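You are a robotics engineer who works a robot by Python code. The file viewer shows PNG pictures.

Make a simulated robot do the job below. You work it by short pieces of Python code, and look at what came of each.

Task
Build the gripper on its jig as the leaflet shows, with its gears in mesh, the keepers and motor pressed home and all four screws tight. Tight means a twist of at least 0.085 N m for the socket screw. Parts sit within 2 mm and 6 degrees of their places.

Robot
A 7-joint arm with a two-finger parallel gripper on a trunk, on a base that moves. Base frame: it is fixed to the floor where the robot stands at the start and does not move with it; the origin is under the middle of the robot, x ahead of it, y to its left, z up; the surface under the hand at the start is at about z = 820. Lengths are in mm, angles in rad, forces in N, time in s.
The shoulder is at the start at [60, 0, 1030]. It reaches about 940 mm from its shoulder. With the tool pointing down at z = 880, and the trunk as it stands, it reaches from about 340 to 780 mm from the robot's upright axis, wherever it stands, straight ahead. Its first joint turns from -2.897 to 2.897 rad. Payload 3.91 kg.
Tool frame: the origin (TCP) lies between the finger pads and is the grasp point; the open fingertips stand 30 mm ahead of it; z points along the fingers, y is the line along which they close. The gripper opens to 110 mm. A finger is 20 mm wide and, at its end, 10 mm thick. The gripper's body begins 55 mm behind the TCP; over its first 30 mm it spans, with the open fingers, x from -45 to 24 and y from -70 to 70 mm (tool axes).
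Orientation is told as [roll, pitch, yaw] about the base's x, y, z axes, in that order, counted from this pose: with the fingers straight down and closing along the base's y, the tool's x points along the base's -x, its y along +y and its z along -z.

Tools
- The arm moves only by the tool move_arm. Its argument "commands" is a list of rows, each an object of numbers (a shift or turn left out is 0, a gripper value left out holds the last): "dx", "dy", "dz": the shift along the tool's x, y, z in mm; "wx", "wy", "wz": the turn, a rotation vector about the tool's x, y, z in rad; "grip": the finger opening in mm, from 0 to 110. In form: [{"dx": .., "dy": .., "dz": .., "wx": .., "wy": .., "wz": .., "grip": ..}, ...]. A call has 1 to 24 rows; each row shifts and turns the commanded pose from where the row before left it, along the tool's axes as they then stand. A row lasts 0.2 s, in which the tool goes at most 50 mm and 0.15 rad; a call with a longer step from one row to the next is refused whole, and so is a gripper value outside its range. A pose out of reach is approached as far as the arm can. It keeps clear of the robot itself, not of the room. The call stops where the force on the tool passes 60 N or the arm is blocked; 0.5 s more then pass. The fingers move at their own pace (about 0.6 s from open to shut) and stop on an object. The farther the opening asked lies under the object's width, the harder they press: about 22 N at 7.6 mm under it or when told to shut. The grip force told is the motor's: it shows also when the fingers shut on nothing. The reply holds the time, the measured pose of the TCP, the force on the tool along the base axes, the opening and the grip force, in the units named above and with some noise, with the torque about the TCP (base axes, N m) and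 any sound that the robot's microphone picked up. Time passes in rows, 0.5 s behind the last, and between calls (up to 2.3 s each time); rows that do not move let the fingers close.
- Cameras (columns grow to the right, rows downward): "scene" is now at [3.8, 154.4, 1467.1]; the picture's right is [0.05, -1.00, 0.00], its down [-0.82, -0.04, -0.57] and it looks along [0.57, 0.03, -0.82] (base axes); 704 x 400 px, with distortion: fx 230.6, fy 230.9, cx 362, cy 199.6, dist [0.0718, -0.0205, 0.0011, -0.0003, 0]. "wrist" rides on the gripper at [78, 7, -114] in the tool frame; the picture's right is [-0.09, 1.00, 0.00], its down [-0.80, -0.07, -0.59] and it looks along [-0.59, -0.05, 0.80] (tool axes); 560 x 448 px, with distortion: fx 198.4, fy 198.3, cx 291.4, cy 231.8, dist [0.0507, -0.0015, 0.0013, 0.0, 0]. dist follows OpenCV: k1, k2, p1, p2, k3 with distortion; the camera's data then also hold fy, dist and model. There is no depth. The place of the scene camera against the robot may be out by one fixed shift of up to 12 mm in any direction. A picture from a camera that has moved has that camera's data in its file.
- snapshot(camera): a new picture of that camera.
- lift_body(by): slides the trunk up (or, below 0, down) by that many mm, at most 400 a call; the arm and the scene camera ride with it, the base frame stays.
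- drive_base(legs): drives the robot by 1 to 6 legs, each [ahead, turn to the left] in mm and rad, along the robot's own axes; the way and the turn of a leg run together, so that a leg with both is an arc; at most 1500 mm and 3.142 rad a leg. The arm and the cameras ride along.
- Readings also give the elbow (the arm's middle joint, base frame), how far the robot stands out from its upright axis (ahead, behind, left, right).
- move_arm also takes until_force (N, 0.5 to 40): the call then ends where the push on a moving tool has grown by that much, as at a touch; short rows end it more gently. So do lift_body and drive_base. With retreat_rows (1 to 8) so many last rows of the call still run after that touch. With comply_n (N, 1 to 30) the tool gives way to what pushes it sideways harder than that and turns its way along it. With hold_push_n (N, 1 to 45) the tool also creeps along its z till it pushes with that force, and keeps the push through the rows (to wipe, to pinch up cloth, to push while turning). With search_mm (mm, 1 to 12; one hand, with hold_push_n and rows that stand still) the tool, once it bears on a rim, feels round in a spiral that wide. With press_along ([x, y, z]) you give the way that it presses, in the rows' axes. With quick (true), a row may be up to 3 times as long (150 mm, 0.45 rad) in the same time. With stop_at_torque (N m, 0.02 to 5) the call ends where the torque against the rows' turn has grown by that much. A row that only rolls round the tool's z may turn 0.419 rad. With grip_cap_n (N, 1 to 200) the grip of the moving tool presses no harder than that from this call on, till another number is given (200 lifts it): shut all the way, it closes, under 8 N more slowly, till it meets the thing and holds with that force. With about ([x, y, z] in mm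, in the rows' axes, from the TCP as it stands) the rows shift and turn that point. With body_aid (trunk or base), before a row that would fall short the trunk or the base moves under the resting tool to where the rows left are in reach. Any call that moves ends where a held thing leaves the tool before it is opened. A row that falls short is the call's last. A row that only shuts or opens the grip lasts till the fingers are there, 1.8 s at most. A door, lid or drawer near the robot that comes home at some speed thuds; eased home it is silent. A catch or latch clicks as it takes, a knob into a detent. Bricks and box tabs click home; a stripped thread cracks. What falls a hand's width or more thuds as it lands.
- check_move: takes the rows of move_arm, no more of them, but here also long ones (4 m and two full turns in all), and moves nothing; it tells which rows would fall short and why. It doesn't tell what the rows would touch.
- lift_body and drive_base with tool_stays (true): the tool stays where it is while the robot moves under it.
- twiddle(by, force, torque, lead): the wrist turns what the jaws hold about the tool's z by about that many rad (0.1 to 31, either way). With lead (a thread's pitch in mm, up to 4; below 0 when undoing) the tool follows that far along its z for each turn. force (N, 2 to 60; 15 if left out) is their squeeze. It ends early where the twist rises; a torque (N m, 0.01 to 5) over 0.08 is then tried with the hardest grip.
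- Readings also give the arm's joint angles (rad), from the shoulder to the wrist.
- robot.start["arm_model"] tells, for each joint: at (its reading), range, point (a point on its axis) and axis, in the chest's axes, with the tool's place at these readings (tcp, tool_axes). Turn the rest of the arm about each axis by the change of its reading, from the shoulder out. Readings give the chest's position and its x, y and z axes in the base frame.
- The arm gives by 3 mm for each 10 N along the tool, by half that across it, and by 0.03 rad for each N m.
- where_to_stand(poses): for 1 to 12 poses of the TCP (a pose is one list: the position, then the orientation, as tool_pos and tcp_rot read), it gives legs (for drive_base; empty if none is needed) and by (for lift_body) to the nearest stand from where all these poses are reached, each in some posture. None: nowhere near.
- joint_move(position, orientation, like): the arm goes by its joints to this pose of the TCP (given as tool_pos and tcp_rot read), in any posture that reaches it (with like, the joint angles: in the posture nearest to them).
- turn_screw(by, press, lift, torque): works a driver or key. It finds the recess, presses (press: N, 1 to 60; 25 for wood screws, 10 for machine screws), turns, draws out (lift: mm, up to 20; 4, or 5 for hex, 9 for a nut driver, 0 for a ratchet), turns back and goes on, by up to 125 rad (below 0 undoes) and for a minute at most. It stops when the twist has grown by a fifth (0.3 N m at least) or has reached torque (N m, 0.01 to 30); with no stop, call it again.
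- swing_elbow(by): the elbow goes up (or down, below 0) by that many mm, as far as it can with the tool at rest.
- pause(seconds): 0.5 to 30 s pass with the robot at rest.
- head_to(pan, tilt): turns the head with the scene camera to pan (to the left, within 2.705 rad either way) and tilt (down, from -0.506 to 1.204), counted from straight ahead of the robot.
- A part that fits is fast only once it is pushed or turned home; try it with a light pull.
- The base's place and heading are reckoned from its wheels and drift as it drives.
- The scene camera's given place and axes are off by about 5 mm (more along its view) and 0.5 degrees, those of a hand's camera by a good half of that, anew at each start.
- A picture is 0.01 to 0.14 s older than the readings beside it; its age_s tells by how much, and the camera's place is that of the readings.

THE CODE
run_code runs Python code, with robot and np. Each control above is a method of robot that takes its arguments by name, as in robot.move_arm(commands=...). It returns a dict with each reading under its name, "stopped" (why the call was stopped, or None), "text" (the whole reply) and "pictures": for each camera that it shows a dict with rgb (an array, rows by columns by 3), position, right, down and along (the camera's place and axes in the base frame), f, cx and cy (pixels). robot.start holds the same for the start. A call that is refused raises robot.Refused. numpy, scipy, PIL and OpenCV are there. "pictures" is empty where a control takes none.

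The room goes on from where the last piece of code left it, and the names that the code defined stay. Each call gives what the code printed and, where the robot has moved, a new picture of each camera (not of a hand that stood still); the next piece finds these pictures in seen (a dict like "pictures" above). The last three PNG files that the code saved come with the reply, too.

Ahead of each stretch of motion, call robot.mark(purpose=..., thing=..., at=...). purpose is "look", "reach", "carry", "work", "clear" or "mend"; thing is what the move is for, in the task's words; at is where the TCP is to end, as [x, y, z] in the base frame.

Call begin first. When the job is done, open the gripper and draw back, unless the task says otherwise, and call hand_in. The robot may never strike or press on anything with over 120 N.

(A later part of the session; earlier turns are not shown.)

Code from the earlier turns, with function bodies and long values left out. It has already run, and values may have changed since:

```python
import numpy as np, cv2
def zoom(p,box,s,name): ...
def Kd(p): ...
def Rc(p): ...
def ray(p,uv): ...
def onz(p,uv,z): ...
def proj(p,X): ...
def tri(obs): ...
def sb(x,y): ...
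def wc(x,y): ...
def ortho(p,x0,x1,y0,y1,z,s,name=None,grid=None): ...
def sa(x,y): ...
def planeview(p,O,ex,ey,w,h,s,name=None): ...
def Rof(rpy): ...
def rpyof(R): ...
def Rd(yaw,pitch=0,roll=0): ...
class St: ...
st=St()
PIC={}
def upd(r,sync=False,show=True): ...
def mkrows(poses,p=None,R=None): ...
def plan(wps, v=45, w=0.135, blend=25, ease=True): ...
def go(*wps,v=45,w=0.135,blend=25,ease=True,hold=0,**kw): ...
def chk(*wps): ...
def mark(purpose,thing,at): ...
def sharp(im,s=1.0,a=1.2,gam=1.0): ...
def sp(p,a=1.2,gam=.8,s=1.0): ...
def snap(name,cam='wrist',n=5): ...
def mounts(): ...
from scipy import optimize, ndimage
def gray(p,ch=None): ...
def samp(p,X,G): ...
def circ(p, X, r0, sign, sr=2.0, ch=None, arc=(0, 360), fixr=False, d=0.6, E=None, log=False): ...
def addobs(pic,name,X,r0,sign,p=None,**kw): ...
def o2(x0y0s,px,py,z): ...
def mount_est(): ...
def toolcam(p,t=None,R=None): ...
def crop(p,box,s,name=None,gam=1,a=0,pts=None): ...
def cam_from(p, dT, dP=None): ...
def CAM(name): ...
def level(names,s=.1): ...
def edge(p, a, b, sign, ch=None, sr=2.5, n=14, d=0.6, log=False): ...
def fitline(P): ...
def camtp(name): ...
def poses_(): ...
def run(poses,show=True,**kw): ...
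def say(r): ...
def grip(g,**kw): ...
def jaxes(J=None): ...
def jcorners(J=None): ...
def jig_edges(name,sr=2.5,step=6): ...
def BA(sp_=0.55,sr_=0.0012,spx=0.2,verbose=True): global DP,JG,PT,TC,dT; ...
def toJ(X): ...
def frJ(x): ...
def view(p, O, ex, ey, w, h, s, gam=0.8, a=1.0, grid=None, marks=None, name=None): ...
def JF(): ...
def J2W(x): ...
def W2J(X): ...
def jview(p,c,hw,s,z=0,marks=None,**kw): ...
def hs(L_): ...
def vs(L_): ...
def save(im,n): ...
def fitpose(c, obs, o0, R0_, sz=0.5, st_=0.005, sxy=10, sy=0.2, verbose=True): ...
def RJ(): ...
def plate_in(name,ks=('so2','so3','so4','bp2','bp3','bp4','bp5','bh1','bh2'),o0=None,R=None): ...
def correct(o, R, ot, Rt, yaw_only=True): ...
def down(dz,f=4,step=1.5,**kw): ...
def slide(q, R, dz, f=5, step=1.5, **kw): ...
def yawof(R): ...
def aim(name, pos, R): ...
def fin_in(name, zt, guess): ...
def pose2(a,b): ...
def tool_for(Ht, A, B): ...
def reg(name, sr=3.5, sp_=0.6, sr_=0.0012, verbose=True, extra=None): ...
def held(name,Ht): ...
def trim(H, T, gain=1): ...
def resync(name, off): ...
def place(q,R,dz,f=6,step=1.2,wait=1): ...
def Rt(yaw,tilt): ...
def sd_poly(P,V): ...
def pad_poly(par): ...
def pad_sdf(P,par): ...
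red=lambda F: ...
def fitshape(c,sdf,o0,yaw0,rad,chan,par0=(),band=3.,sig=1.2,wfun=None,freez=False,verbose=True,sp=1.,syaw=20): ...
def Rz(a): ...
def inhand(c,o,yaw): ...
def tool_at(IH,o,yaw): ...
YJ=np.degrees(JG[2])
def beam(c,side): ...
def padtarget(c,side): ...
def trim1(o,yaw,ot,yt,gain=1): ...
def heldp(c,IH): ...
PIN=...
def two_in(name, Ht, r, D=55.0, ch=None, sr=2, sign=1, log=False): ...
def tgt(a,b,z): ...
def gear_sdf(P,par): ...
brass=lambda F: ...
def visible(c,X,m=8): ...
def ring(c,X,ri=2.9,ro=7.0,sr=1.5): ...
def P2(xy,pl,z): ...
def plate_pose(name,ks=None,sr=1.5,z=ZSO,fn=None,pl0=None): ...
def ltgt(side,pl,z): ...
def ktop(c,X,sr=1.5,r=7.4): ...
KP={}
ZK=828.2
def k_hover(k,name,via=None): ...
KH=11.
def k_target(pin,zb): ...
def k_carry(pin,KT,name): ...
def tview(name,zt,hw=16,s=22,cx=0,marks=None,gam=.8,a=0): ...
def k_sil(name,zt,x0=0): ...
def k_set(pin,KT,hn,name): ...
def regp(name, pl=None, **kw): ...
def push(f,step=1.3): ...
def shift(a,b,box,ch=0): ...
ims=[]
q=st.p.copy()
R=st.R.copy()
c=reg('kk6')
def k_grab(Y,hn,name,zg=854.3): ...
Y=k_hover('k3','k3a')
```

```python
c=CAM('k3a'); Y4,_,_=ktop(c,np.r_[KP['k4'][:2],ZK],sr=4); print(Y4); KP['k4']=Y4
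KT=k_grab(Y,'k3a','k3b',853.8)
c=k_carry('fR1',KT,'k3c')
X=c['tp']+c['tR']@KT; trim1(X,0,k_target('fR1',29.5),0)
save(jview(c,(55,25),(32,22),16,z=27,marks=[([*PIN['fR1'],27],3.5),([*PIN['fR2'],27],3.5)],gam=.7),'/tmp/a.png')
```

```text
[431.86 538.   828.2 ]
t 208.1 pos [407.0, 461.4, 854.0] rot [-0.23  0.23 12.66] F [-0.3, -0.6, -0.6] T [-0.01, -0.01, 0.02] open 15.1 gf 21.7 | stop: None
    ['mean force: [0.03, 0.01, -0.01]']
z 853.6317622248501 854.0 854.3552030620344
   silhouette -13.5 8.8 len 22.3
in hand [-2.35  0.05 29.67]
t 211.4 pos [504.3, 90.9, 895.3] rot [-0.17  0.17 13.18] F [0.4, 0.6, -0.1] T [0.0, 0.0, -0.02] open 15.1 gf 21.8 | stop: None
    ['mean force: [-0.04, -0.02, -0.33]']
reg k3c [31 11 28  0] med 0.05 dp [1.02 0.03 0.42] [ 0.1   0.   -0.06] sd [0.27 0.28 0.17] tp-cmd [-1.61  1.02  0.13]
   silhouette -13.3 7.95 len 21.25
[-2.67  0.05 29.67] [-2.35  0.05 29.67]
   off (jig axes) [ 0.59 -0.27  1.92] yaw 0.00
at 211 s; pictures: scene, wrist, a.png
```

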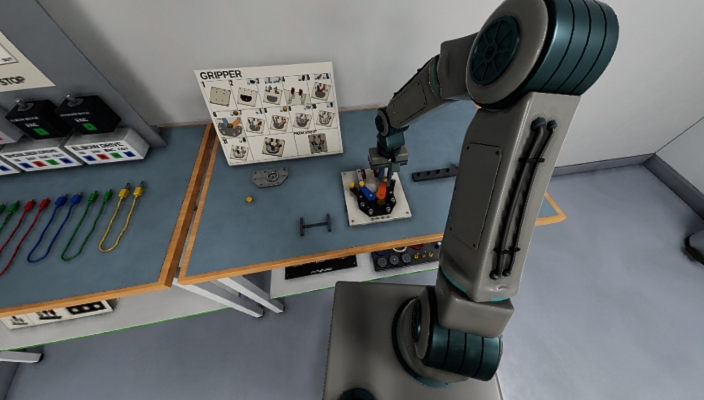

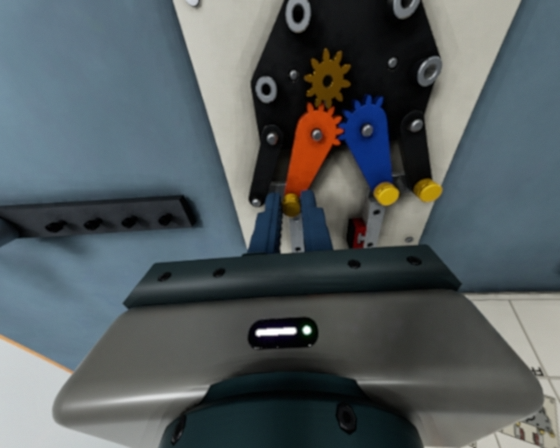

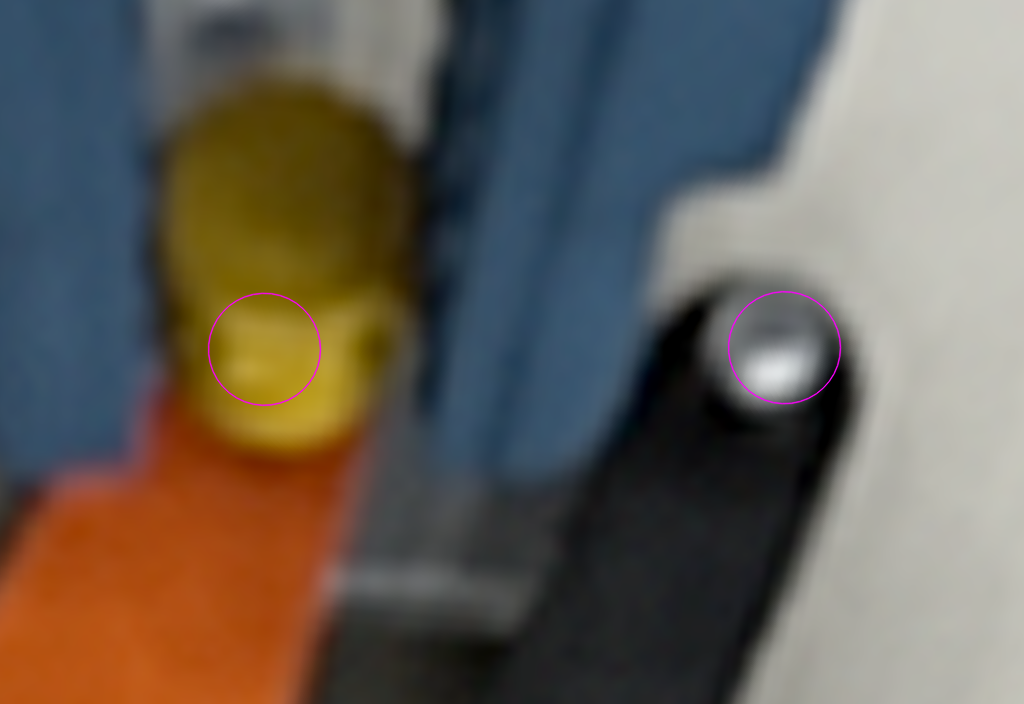

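```python
for n in ('k3b','k3c'): print(k_sil(n,KT[2],-2.7))
print(k_sil('k1c',26.34,0),k_sil('k1b',26.34,0))
# free-standing position in the hover picture vs. the tool at the grasp
ca,cb=CAM('k3a'),CAM('k3b')
print('keeper in tool at grasp',cb['tR'].T@(Y-cb['tp']), 'tp-cmd',ca['tp']-PIC['k3a']['cmd'][0],cb['tp']-PIC['k3b']['cmd'][0])
print('reading-cmd',np.array(PIC['k3a']['r']['tool_pos'])-PIC['k3a']['cmd'][0],np.array(PIC['k3b']['r']['tool_pos'])-PIC['k3b']['cmd'][0])
print(ktop(cb,Y4,sr=4),Y4)
def kmodel(c,T):
    an=np.linspace(0,2*np.pi,24,endpoint=False); P=[]
    for dz in (-5.5,5.5): P.append(c['tp']+(np.array(T)+np.c_[8*np.cos(an),8*np.sin(an),np.full(24,dz)])@c['tR'].T)
    return proj(c,np.vstack(P))
save(np.hstack([crop(PIC[n],(272,184,312,224),10,gam=.7,a=.6,pts=kmodel(CAM(n),T)) for n,T in (('k1c',(-.17,.05,26.34)),('k3b',(-2.7,.05,29.67)),('k3c',(-2.7,.05,29.67)))]),'/tmp/a.png')
```

```text
silhouette -14.65 7.9 len 22.55
[-3.37  0.05 29.67]
   silhouette -13.3 7.95 len 21.25
[-2.67  0.05 29.67]
   silhouette -10.65 10.5 len 21.15
   silhouette -10.75 10.4 len 21.15
[-0.07  0.05 26.34] [-0.17  0.05 26.34]
keeper in tool at grasp [-1.6   1.22 25.42] tp-cmd [-1.59  1.75 -0.56] [-2.79  0.31 -0.72]
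reading-cmd [-1.32  2.95 -0.9 ] [-2.83  0.61 -0.36]
(array([432.12, 538.58, 828.2 ]), np.float64(8.246311055497731), np.float64(5.119199715012993)) [431.86 538.   828.2 ]
at 211 s; pictures: a.png
```

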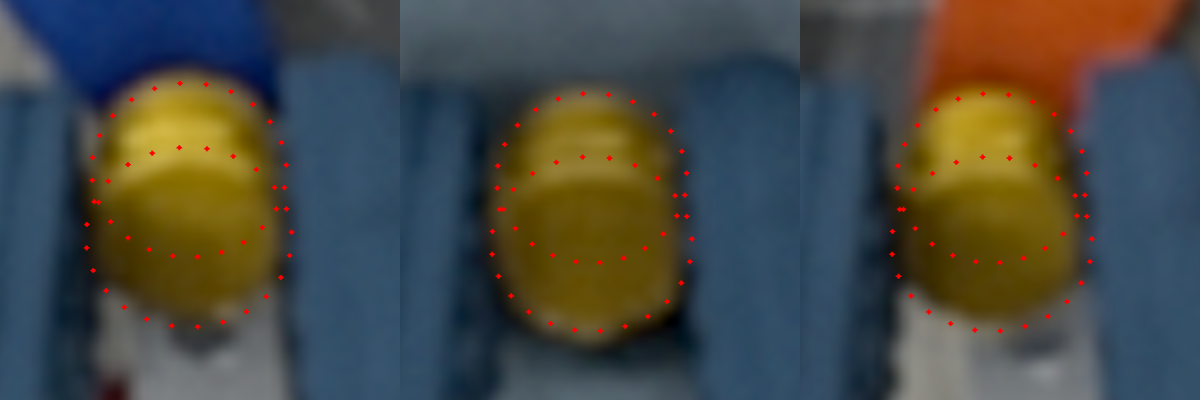

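```python
KT=np.array([-2.55,.05,29.67]); c=CAM('k3c')
q,R=trim1(c['tp']+c['tR']@KT,0,J2W([39.15,25.1,29.8+KH/2]),0,gain=.9)
r=place(q,R,20,f=12,step=1.3,wait=0)
snap('k3d'); c=reg('k3d'); X=c['tp']+c['tR']@KT; trim1(X,0,k_target('fR1',16),0)
```

```text
off (jig axes) [0.93 0.03 1.62] yaw 0.00
t 214.9 pos [504.9, 92.5, 882.6] rot [-0.17  0.17 13.18] F [0.2, -0.1, 0.5] T [0.03, 0.0, -0.01] open 15.1 gf 21.9 | stop: stopped in row 15: the force on the tool changed by as much as was asked; the commanded pose now lies on the row's line, as far along as the tool got
    ['heard: snap']
reg k3d [30  0 25  0] med 0.04 dp [-0.11  0.76 -0.01] [ 0.02 -0.05  0.03] sd [0.61 0.2  0.12] tp-cmd [-1.73  0.77  0.43]
   off (jig axes) [-0.   -0.3   3.15] yaw 0.00
at 215 s; pictures: scene, wrist
```

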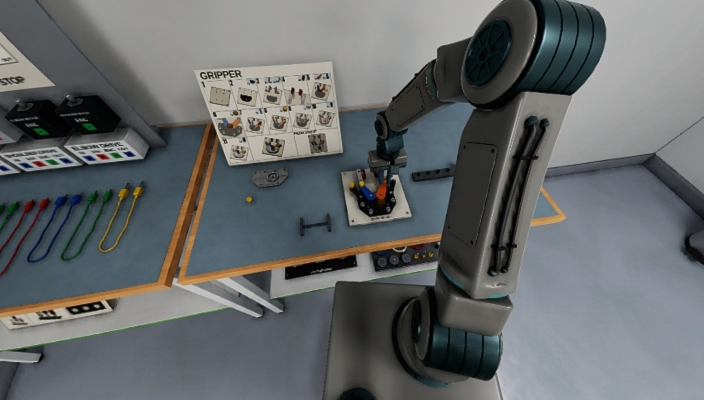

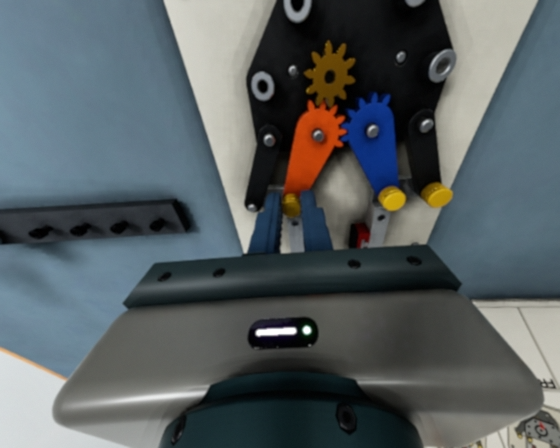

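```python
mark('clear','keeper',st.p)
r=grip(21)
snap('k3e'); c=reg('k3e')
save(jview(c,(55,25),(32,22),16,z=27,marks=[([*PIN['fR1'],27],3.5),([*PIN['fR2'],27],3.5)],gam=.7),'/tmp/a.png')
KP['k4']=np.array([432.0,538.3,828.2])
Y=k_hover('k4','k4a')
save(crop(PIC['k4a'],(230,140,350,260),7,pts=[proj(CAM('k4a'),Y)]),'/tmp/b.png')
```

```text
t 215.4 pos [504.9, 92.6, 882.4] rot [-0.17  0.17 13.18] F [-0.8, -0.4, 0.9] T [0.0, 0.01, 0.0] open 20.9 gf 0.0 | stop: None
    ['mean force: [0.35, -0.37, 0.09]']
reg k3e [28  0 25  0] med 0.05 dp [-0.11  0.74 -0.04] [ 0.02 -0.04  0.03] sd [0.61 0.2  0.11] tp-cmd [-1.76  0.84  0.27]
t 218.5 pos [428.8, 538.8, 878.1] rot [-0.29  0.17 13.18] F [0.5, 0.3, -0.1] T [0.05, -0.01, 0.0] open 32.0 gf 0.0 | stop: None
[431.3  537.73 828.2 ] 8.02949024084496 5.361335782364226 [-2.88  0.61 -3.48]
at 219 s; pictures: scene, wrist, a.png, b.png
```

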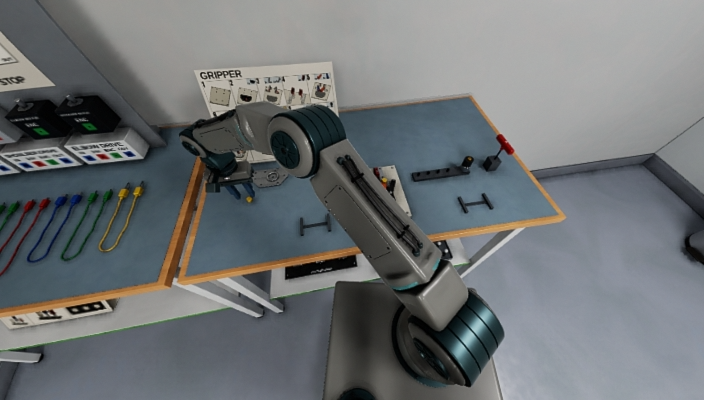

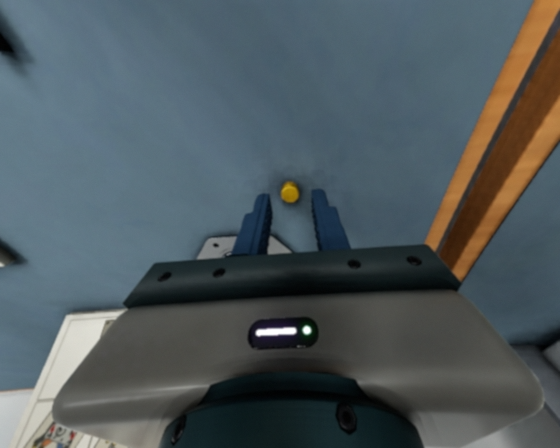

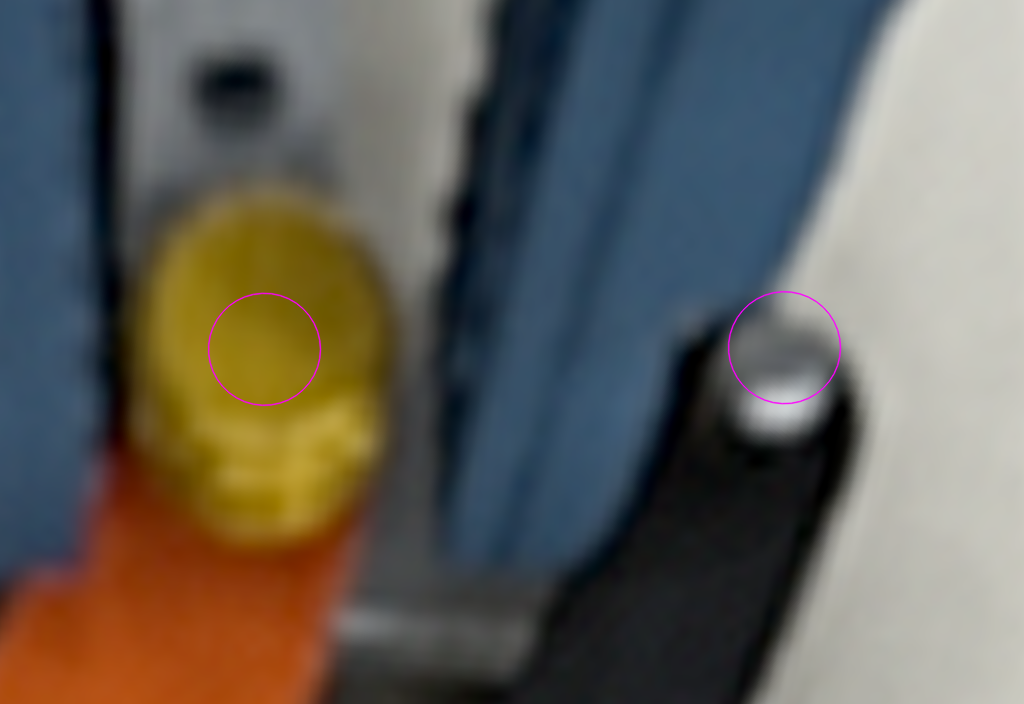

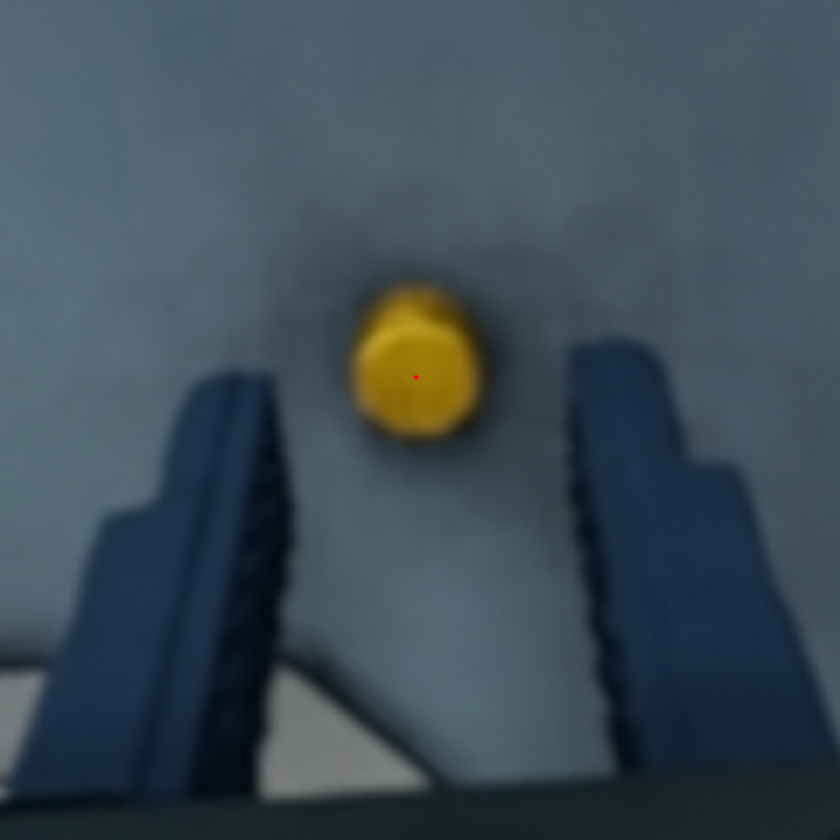

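```python
Y2=Y+np.array([np.cos(np.radians(YJ)),np.sin(np.radians(YJ)),0])*1.0
q,R=aim('k4a',np.r_[Y2[:2],853.8],Rd(YJ)); q[2]=855.3
run(plan([(q,R,26)],v=20)+[(q,R,None),(q,R,0)])
snap('k4b'); c=CAM('k4b'); z=np.mean([c['tp'][2],st.r['tool_pos'][2]]); print('z',c['tp'][2],st.r['tool_pos'][2],st.p[2])
KT=k_sil('k4b',z-824.15,-1); print(KT)
save(np.hstack([crop(PIC[n],(272,184,312,224),10,gam=.7,a=.6,pts=kmodel(CAM(n),T)) for n,T in (('k3c',(-2.55,.05,29.67)),('k4b',KT))]),'/tmp/a.png')
```

```text
t 219.9 pos [431.4, 538.1, 853.1] rot [-0.34  0.17 12.72] F [-0.4, -0.1, -0.1] T [0.0, 0.0, 0.01] open 15.1 gf 22.4 | stop: None
    ['mean force: [-0.25, 0.15, 0.33]']
z 853.8872146443777 853.1 855.3
   silhouette -10.0 8.35 len 18.35
[-0.82  0.05 29.34]
at 220 s; pictures: scene, wrist, a.png
```

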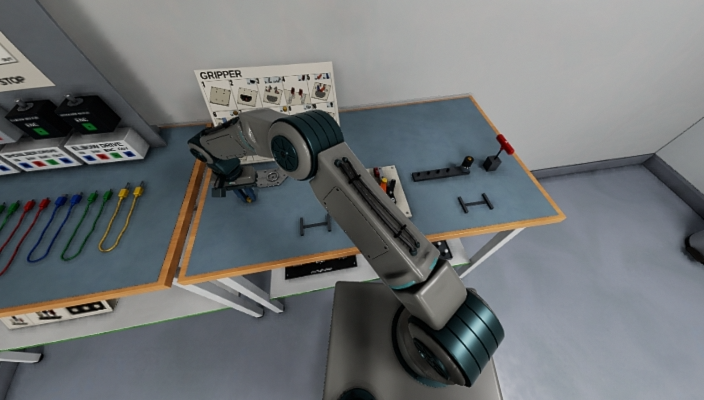

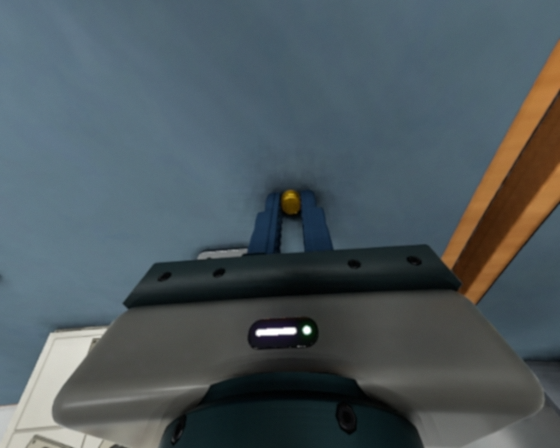

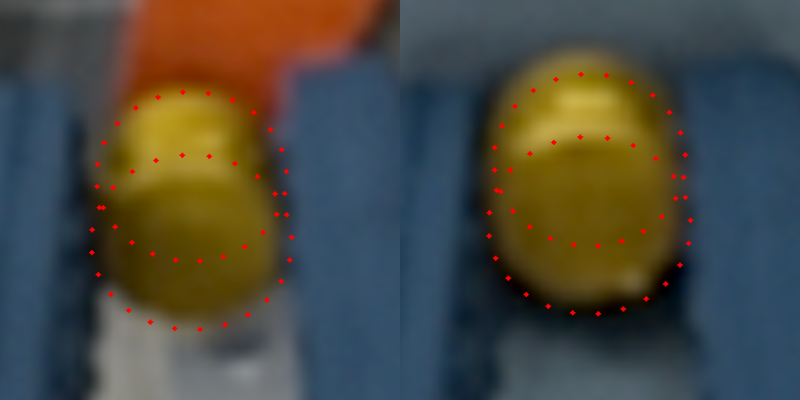

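```python
KT=np.array([.6,.05,29.4]); PIN['fR2']=np.array([71.6,25.1])
c=k_carry('fR2',KT,'k4c')
X=c['tp']+c['tR']@KT; trim1(X,0,k_target('fR2',29.5),0)
save(np.hstack([crop(PIC[n],(272,184,312,224),10,gam=.7,a=.6,pts=kmodel(CAM(n),T)) for n,T in (('k3c',(-2.55,.05,29.67)),('k4c',KT))]),'/tmp/a.png')
save(jview(c,(55,25),(32,22),16,z=30.3,marks=[([*PIN['fR1'],30.3],8),([*PIN['fR2'],27],3.5)],gam=.7),'/tmp/b.png')
print(W2J(ktop(c,J2W([*PIN['fR1'],30.0]),sr=3)[0]))
```

```text
t 223.2 pos [516.6, 57.9, 894.4] rot [-0.23  0.17 12.72] F [-0.1, 0.0, 0.5] T [-0.03, -0.02, -0.03] open 15.1 gf 22.1 | stop: None
    ['mean force: [-0.18, -0.12, -0.23]']
reg k4c [20 15 20  0] med 0.05 dp [-0.52  0.53 -0.05] [ 0.04  0.02 -0.04] sd [0.26 0.14 0.2 ] tp-cmd [ 0.24 -1.6  -1.21]
   silhouette -10.3 11.4 len 21.7
[ 0.55  0.05 29.4 ] [ 0.6   0.05 29.4 ]
   off (jig axes) [3.6  0.93 0.59] yaw 0.00
[39.33 24.96 30.  ]
at 223 s; pictures: scene, wrist, a.png, b.png
```

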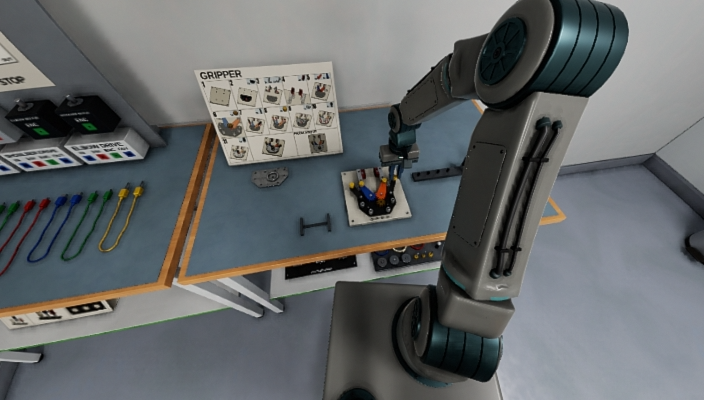

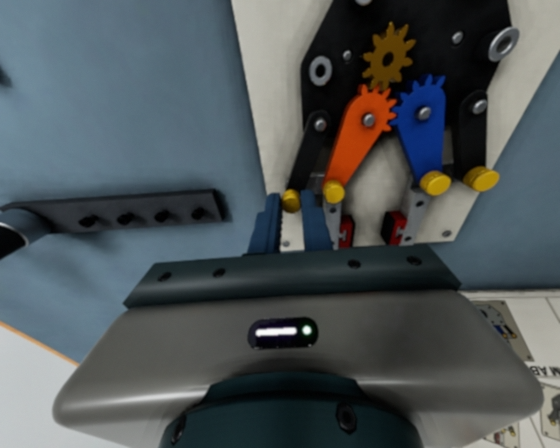

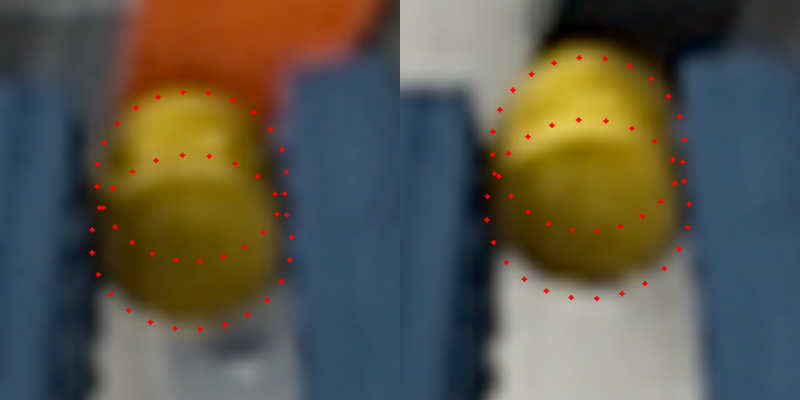

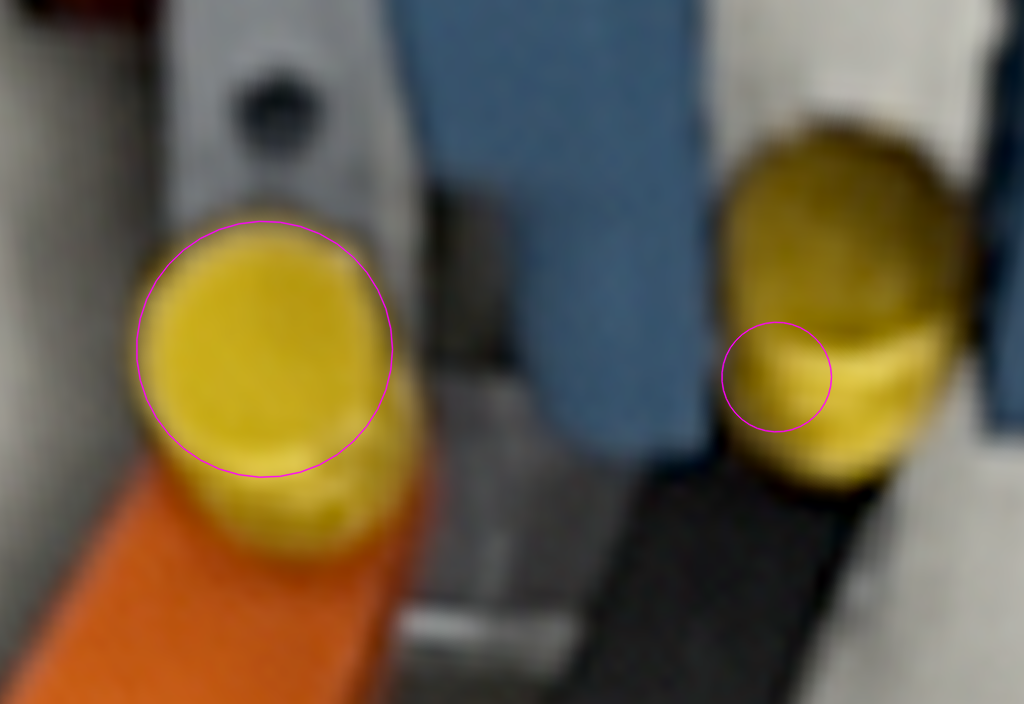

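```python
KT=np.array([.8,.05,29.4]); c=CAM('k4c'); tg=J2W([71.75,24.9,29.8+KH/2])
q,R=trim1(c['tp']+c['tR']@KT,0,tg,0,gain=.95)
run([(q,R,None)]*2)
snap('k4d'); c=reg('k4d'); X=c['tp']+c['tR']@KT
q,R=trim1(X,0,tg,0,gain=.8)
if np.linalg.norm((X-tg)[:2])<1.8:
    r=place(q,R,20,f=12,step=1.3,wait=0)
    snap('k4e'); c=reg('k4e'); X=c['tp']+c['tR']@KT; trim1(X,0,k_target('fR2',16),0)
```

```text
off (jig axes) [3.45 0.93 0.29] yaw 0.00
t 223.9 pos [515.1, 61.7, 893.6] rot [-0.17  0.11 13.24] F [0.2, 0.8, 0.5] T [-0.02, -0.01, -0.03] open 15.1 gf 21.9 | stop: None
reg k4d [21 15 21  0] med 0.08 dp [ 0.48 -0.88 -0.1 ] [ 0.02 -0.02  0.02] sd [0.25 0.13 0.18] tp-cmd [-0.12 -0.36 -0.93]
   off (jig axes) [-1.09 -0.04  0.28] yaw 0.00
t 227.6 pos [515.2, 61.7, 883.9] rot [-0.29  0.11 13.24] F [0.6, -0.7, 0.3] T [0.02, 0.01, 0.0] open 15.1 gf 22.1 | stop: stopped in row 16: the force on the tool changed by as much as was asked; the commanded pose now lies on the row's line, as far along as the tool got
    ['heard: snap']
reg k4e [20  3 19  0] med 0.05 dp [ 0.05 -0.   -0.17] [-0.   -0.   -0.01] sd [0.32 0.15 0.17] tp-cmd [-0.47 -0.   -0.32]
   off (jig axes) [-0.45 -0.46  3.99] yaw 0.00
at 228 s; pictures: scene, wrist
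```

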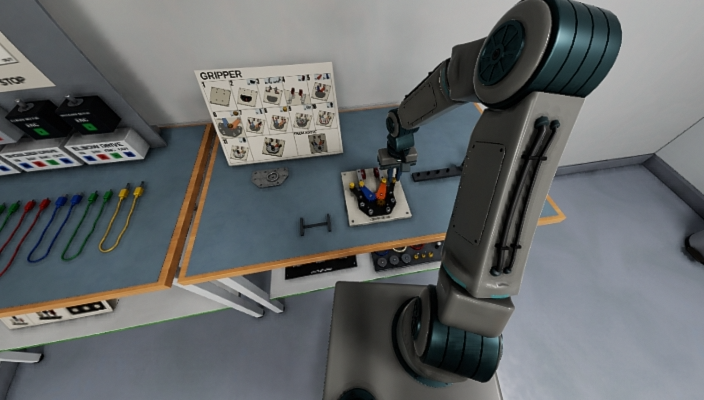

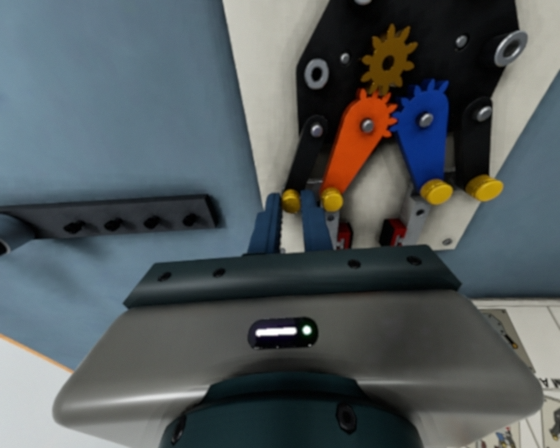

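```python
mark('clear','keeper',st.p)
r=grip(21)
snap('k4f'); c=reg('k4f')
ims=[ortho(sp(CAM(n),gam=.8),440,610,410,590,823,3.4,None,20) for n in ('m1','m2','g1','q1')]
save(np.vstack([np.hstack(ims[:2]),np.hstack(ims[2:])]),'/tmp/a.png')
save(jview(c,(0,-30),(90,75),6,z=17,gam=.55,grid=10),'/tmp/b.png')
```

```text
t 228.2 pos [514.0, 61.2, 882.3] rot [-0.29  0.11 13.24] F [0.6, -0.2, 0.4] T [0.02, 0.02, 0.03] open 20.9 gf 0.0 | stop: None
    ['mean force: [0.45, -0.09, 0.9]']
reg k4f [19  3 19  0] med 0.06 dp [ 0.31 -0.26  1.27] [ 0.01 -0.01  0.05] sd [0.36 0.17 0.19] tp-cmd [-1.01  0.54 -1.47]
at 228 s; pictures: scene, wrist, a.png, b.png
```

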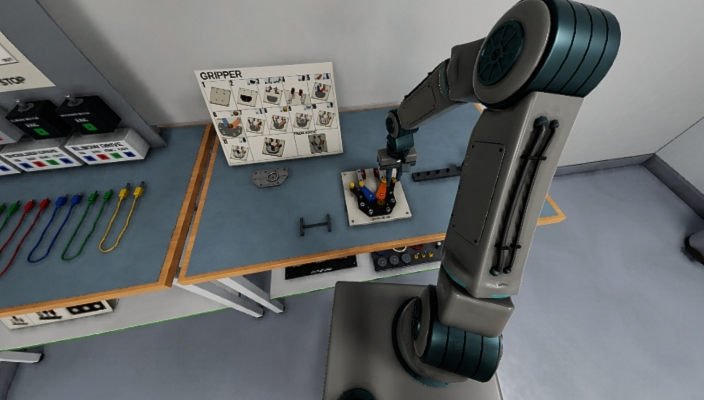

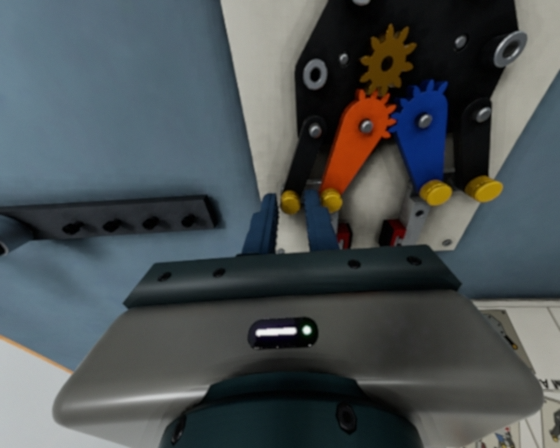

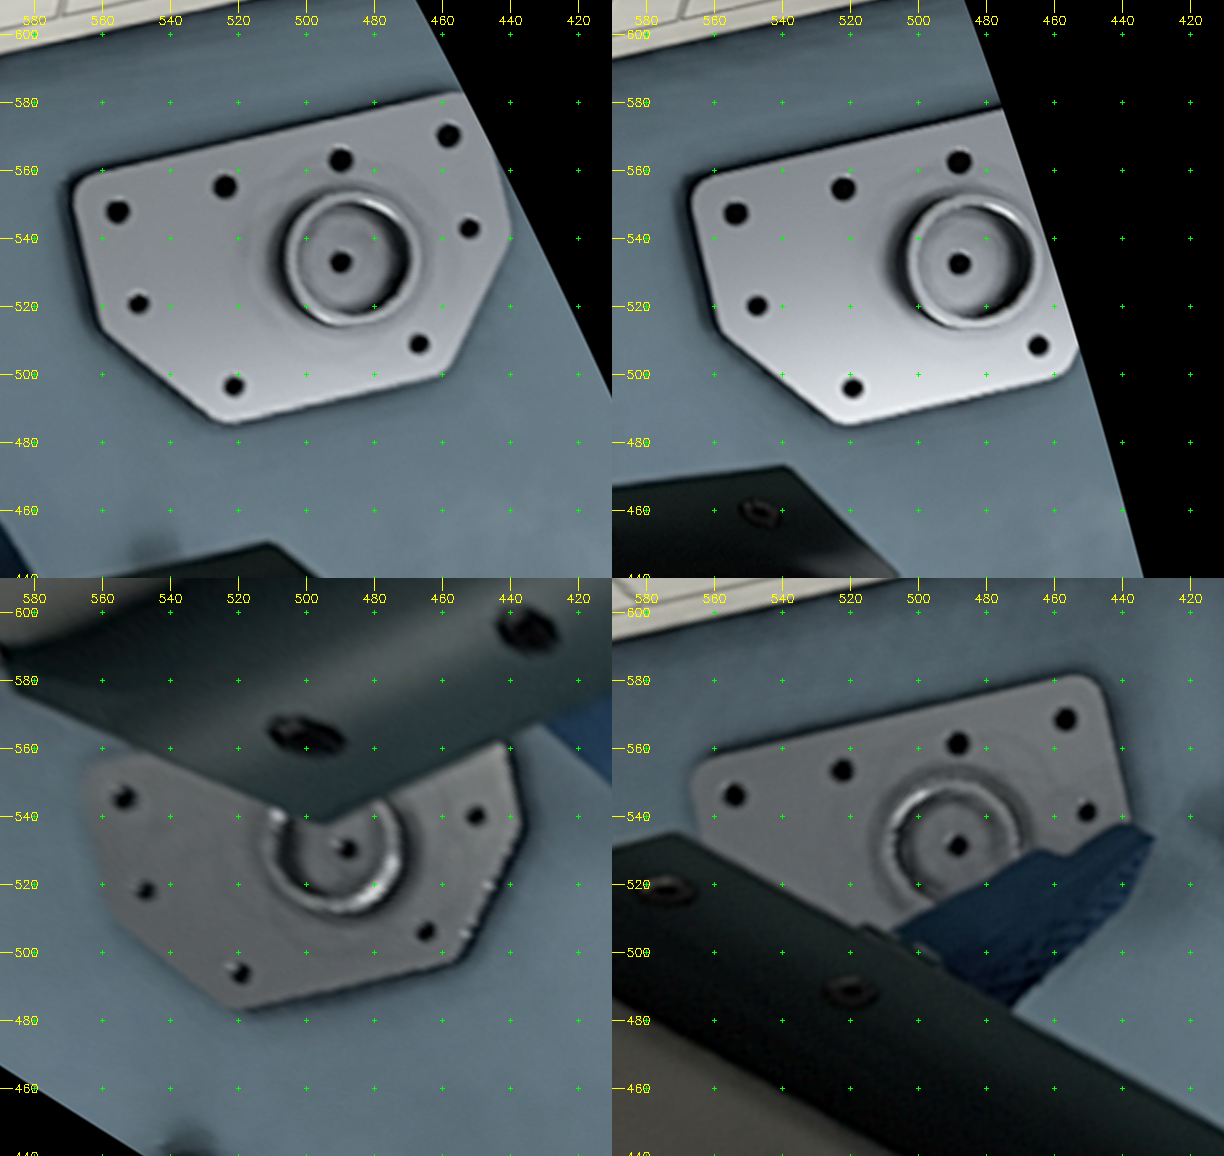

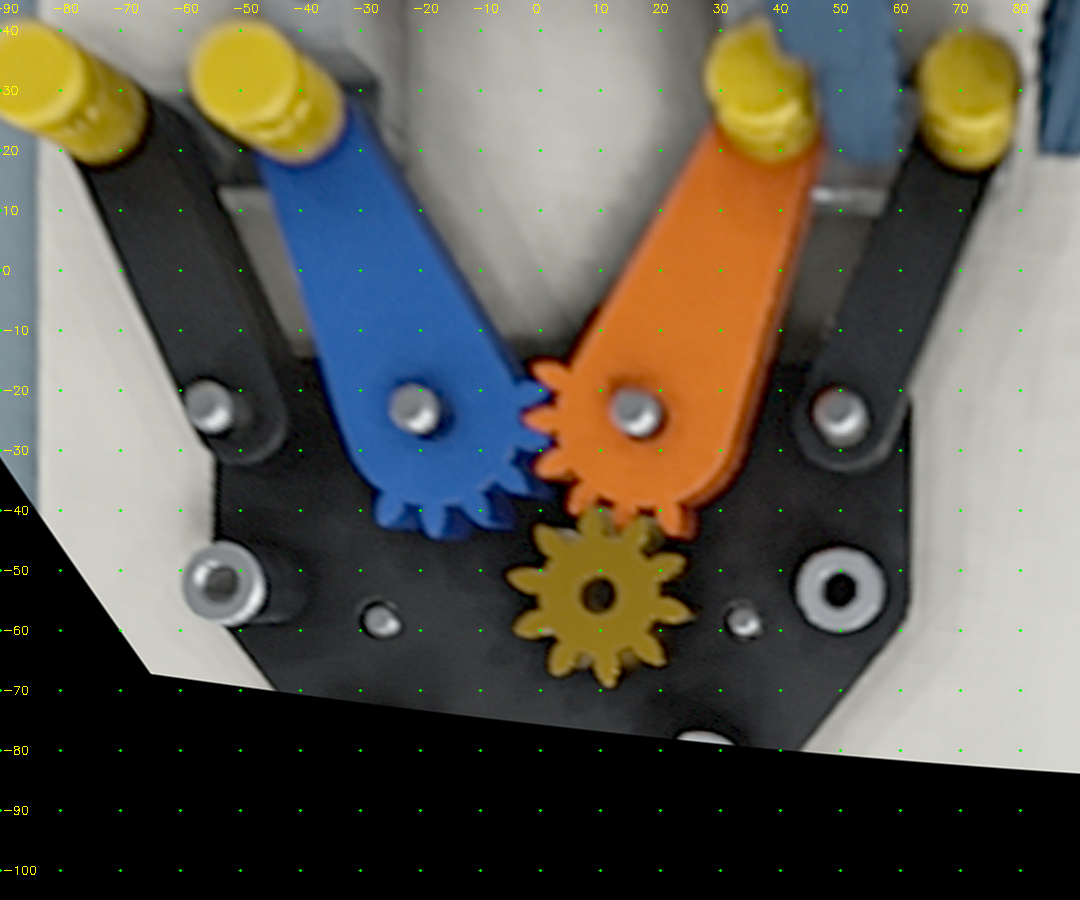

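```python
CH={'so1':(50,6),'so2':(28,-24),'so3':(-28,-24),'so4':(-50,6),'pL2':(-50,34),'pL1':(-17.5,34),'pR1':(17.5,34),'pR2':(50,34),'m':(10.82,4.75)}
def C2W(xy,o,yaw,z=None):
    a=np.radians(yaw); ex=np.array([np.sin(a),-np.cos(a),0]); ey=np.array([np.cos(a),np.sin(a),0])
    X=np.array(o,float)+xy[0]*ex+xy[1]*ey
    if z is not None: X[2]=z
    return X
o0=np.array([525.0,498.5,823.]); y0=13.0
def fitcover(name,o0,y0,ks=None,sr=2.5,verbose=True,thr=None):
    c=CAM(name); A=[];UV=[];K=[];RR=[]
    for k in ks or CH:
        X=C2W(CH[k],o0,y0)
        if ks is None and not visible(c,X,6): continue
        Y,r_,s_=circ(c,X,3.5 if k[0]=='p' else 3.1,1,sr=sr)
        A.append(CH[k]); UV.append(proj(c,Y)); K.append(k); RR.append((r_,s_))
    UV=np.array(UV)
    def f(v): return (proj(c,np.array([C2W(a,v[:3],v[3]) for a in A]))-UV).ravel()
    s=optimize.least_squares(f,np.r_[o0,y0],loss='soft_l1',f_scale=.2)
    if verbose: print(name,s.x.round(2),{k:(np.round(e,2).tolist(),round(float(r[0]),2),round(float(r[1]),1)) for k,e,r in zip(K,f(s.x).reshape(-1,2),RR)})
    return s.x
for n in ('m1','m2','m3','q1','g1'): fitcover(n,o0,y0,sr=3.5)
```

```text
m1 [526.04 498.96 822.54  12.88] {'so1': ([0.05, -0.05], 2.83, 7.1), 'so2': ([0.07, 0.1], 2.8, 7.6), 'so3': ([0.05, 0.03], 2.78, 7.5), 'so4': ([0.02, -0.03], 2.74, 6.7), 'pL2': ([-0.03, -0.15], 3.35, 6.6), 'pL1': ([0.01, 0.06], 3.42, 6.7), 'pR1': ([-0.01, 0.02], 3.47, 6.9), 'pR2': ([-0.1, 0.0], 3.44, 7.2), 'm': ([-0.04, 0.0], 3.11, 6.4)}
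m2 [525.44 497.1  822.69  13.01] {'so2': ([-0.1, 0.02], 2.96, 9.1), 'so3': ([0.04, 0.09], 2.87, 9.2), 'so4': ([0.02, 0.1], 2.88, 7.8), 'pL2': ([0.04, 0.0], 3.45, 7.1), 'pL1': ([0.05, -0.08], 3.47, 7.6), 'pR1': ([-0.0, -0.09], 3.53, 7.6), 'm': ([-0.06, -0.02], 3.21, 7.8)}
m3 [525.31 497.65 822.87  12.87] {'so2': ([0.0, 0.01], 2.93, 8.9), 'so3': ([0.0, 0.09], 2.88, 9.0), 'so4': ([0.04, -0.01], 2.82, 8.0), 'pL2': ([0.01, -0.09], 3.46, 7.3), 'pL1': ([-0.01, 0.05], 3.51, 7.4), 'pR1': ([-0.06, -0.02], 3.52, 7.5), 'm': ([0.01, -0.02], 3.28, 7.5)}
q1 [524.19 497.57 823.13  12.98] {'so1': ([-0.05, -0.16], 2.57, 4.7), 'so2': ([-3.96, 4.04], 2.12, 0.7), 'pL2': ([0.03, 0.04], 3.05, 4.5), 'pL1': ([0.02, 0.05], 3.16, 4.5), 'pR1': ([0.12, 0.02], 3.24, 4.9), 'pR2': ([0.04, -0.16], 3.24, 5.1), 'm': ([0.05, -0.05], 2.69, 4.4)}
g1 [523.35 498.11 822.17  13.03] {'so1': ([0.01, -0.01], 2.58, 4.2), 'so2': ([-0.03, 0.0], 2.67, 4.0), 'so3': ([0.01, 0.01], 2.6, 3.8)}
at 228 s; pictures: none, as the robot has not moved
```

```python
for n in ('kk6','k3c','k4c','k4d','k4f'):
    try: plate_pose(n)
    except Exception as e: print(n,e)
CO=np.array([524.8,497.9,822.6]); CY=12.95
Xg=C2W((0,4),CO,CY,850.2); Rg=Rd(CY-90)
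print(Xg)
chk((st.p+[0,0,45],None),(Xg+[0,0,40],Rg),(Xg,Rg))
c=CAM('m1'); 
im=view(c,CO,C2W((1,0),CO*0,CY),C2W((0,1),CO*0,CY),(-75,75),(-50,80),7,grid=10)
save(im,'/tmp/a.png')
```

```text
plate kk6 [  0.18 -59.07] yaw -0.39 n 3 scale 1.0006 res [ 0.05  0.01 -0.09  0.02  0.05 -0.03]
   plate k3c [  0.32 -56.82] yaw -0.46 n 2 scale 0.9969 res [ 0.16 -0.   -0.16  0.  ]
   plate k4c [  0.19 -58.82] yaw -0.28 n 2 scale 1.0026 res [-0.13  0.    0.13 -0.  ]
   plate k4d [  0.14 -59.03] yaw -0.37 n 2 scale 1.0020 res [-0.1  0.   0.1 -0. ]
   plate k4f [  0.11 -58.86] yaw -0.49 n 2 scale 1.0034 res [-0.17  0.    0.17 -0.  ]
[528.7 498.8 850.2]
every row is in reach
at 228 s; pictures: scene, wrist, a.png
```

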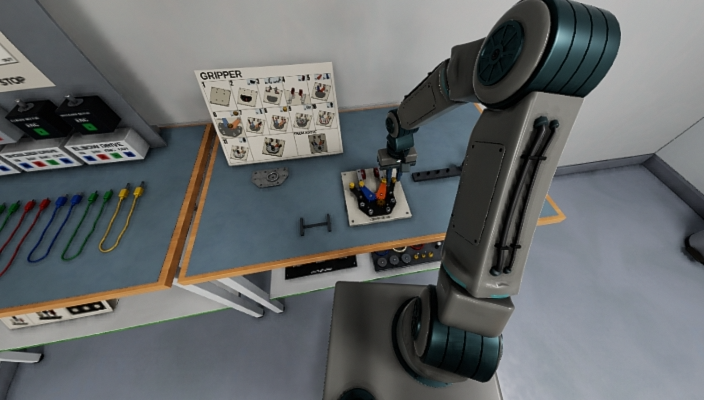

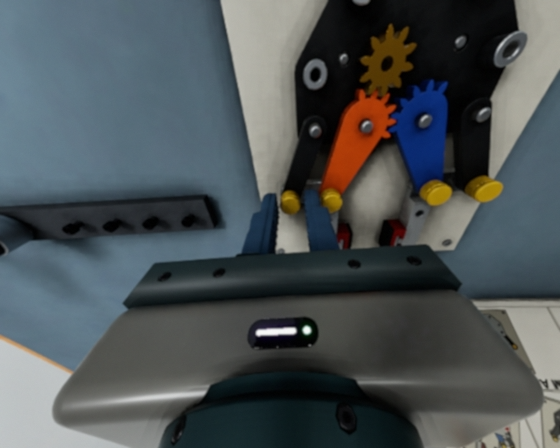

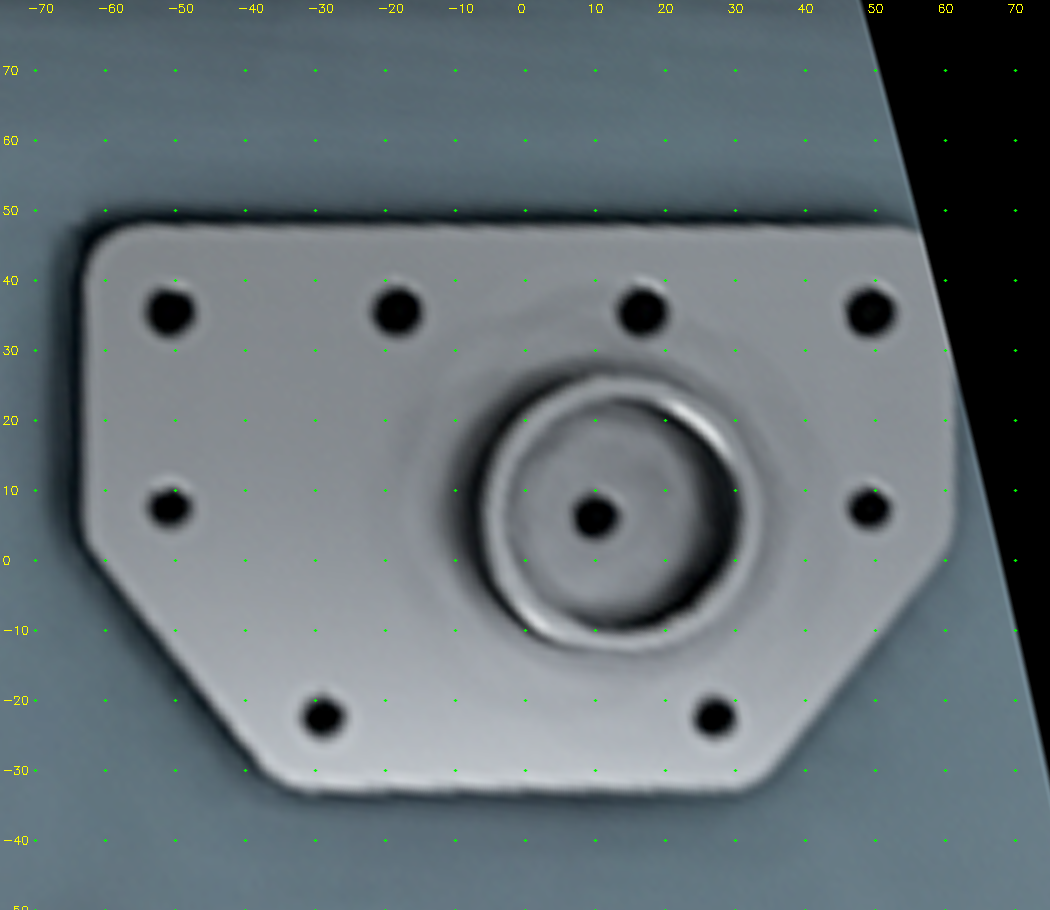

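```python
PLJ=np.array([.15,-58.95,-.37])
Xg=C2W((0,6),CO,CY,850.2); Rg=Rd(CY-90)
mark('reach','cover',Xg)
top=st.p+[0,0,45]; d=(top-Xg)*[1,1,0]; d/=np.linalg.norm(d)
go((top,None),(Xg+[0,0,62]+d*35,Rg,96),(Xg+[0,0,28],Rg),blend=30,hold=1)
snap('c1'); v=fitcover('c1',CO,CY,sr=3); c=CAM('c1'); print(c['tp']-st.p, np.array(st.r['tool_pos'])-st.p)
```

```text
t 231.8 pos [527.2, 499.5, 876.7] rot [  0.06  -0.11 -76.95] F [1.3, 0.2, 0.2] T [0.01, -0.01, 0.03] open 96.2 gf 0.2 | stop: None
c1 [523.93 496.9  821.89  12.79] {'so1': ([0.04, 0.08], 2.4, 5.7), 'so2': ([0.1, 0.01], 2.57, 7.2), 'so3': ([-0.05, -0.08], 2.78, 5.9), 'so4': ([0.16, -0.02], 2.8, 6.7), 'pL2': ([-0.13, -0.02], 3.47, 6.2), 'pL1': ([-0.06, 0.0], 3.3, 5.8), 'pR1': ([-0.17, 0.05], 3.24, 5.5), 'pR2': ([0.01, 0.06], 3.03, 5.5), 'm': ([0.12, -0.04], 2.83, 6.1)}
[-3.69  0.95 -2.41] [-3.45  0.26 -1.5 ]
at 232 s; pictures: scene, wrist
```

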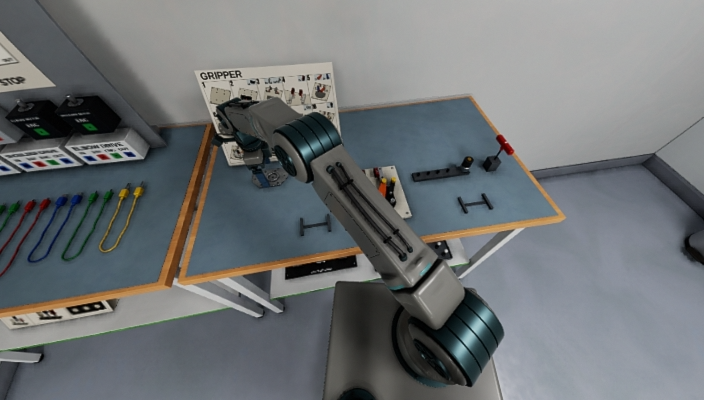

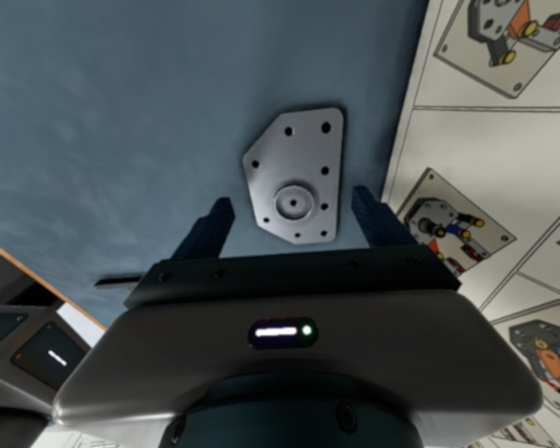

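```python
q,R=aim('c1',C2W((0,6),v[:3],v[3],v[2]+27.5),Rd(v[3]-90))
r=run(plan([(q+[0,0,10],R,90),(q,R)],v=12,blend=5)+[(q,R,None)],until_force=5)
snap('c2'); v2=fitcover('c2',v[:3],v[3],sr=3); c=CAM('c2'); print('cover in tool',c['tR'].T@(C2W((0,6),v2[:3],v2[3])-c['tp']))
```

```text
t 233.6 pos [529.0, 498.1, 851.2] rot [  0.06  -0.11 -76.95] F [0.9, 0.1, 0.6] T [0.01, 0.0, 0.01] open 90.1 gf 0.0 | stop: None
c2 [524.69 497.31 822.98  12.86] {'so2': ([0.01, 0.05], 2.71, 7.7), 'so3': ([0.12, -0.0], 2.93, 5.7), 'so4': ([0.02, -0.11], 2.97, 6.5), 'pL2': ([-0.05, 0.01], 3.58, 6.5), 'pL1': ([-0.07, -0.02], 3.41, 6.1), 'pR1': ([0.0, 0.07], 3.28, 5.8), 'm': ([-0.01, 0.03], 3.04, 6.3)}
cover in tool [ 0.11 -0.08 28.29]
at 234 s; pictures: scene, wrist
```

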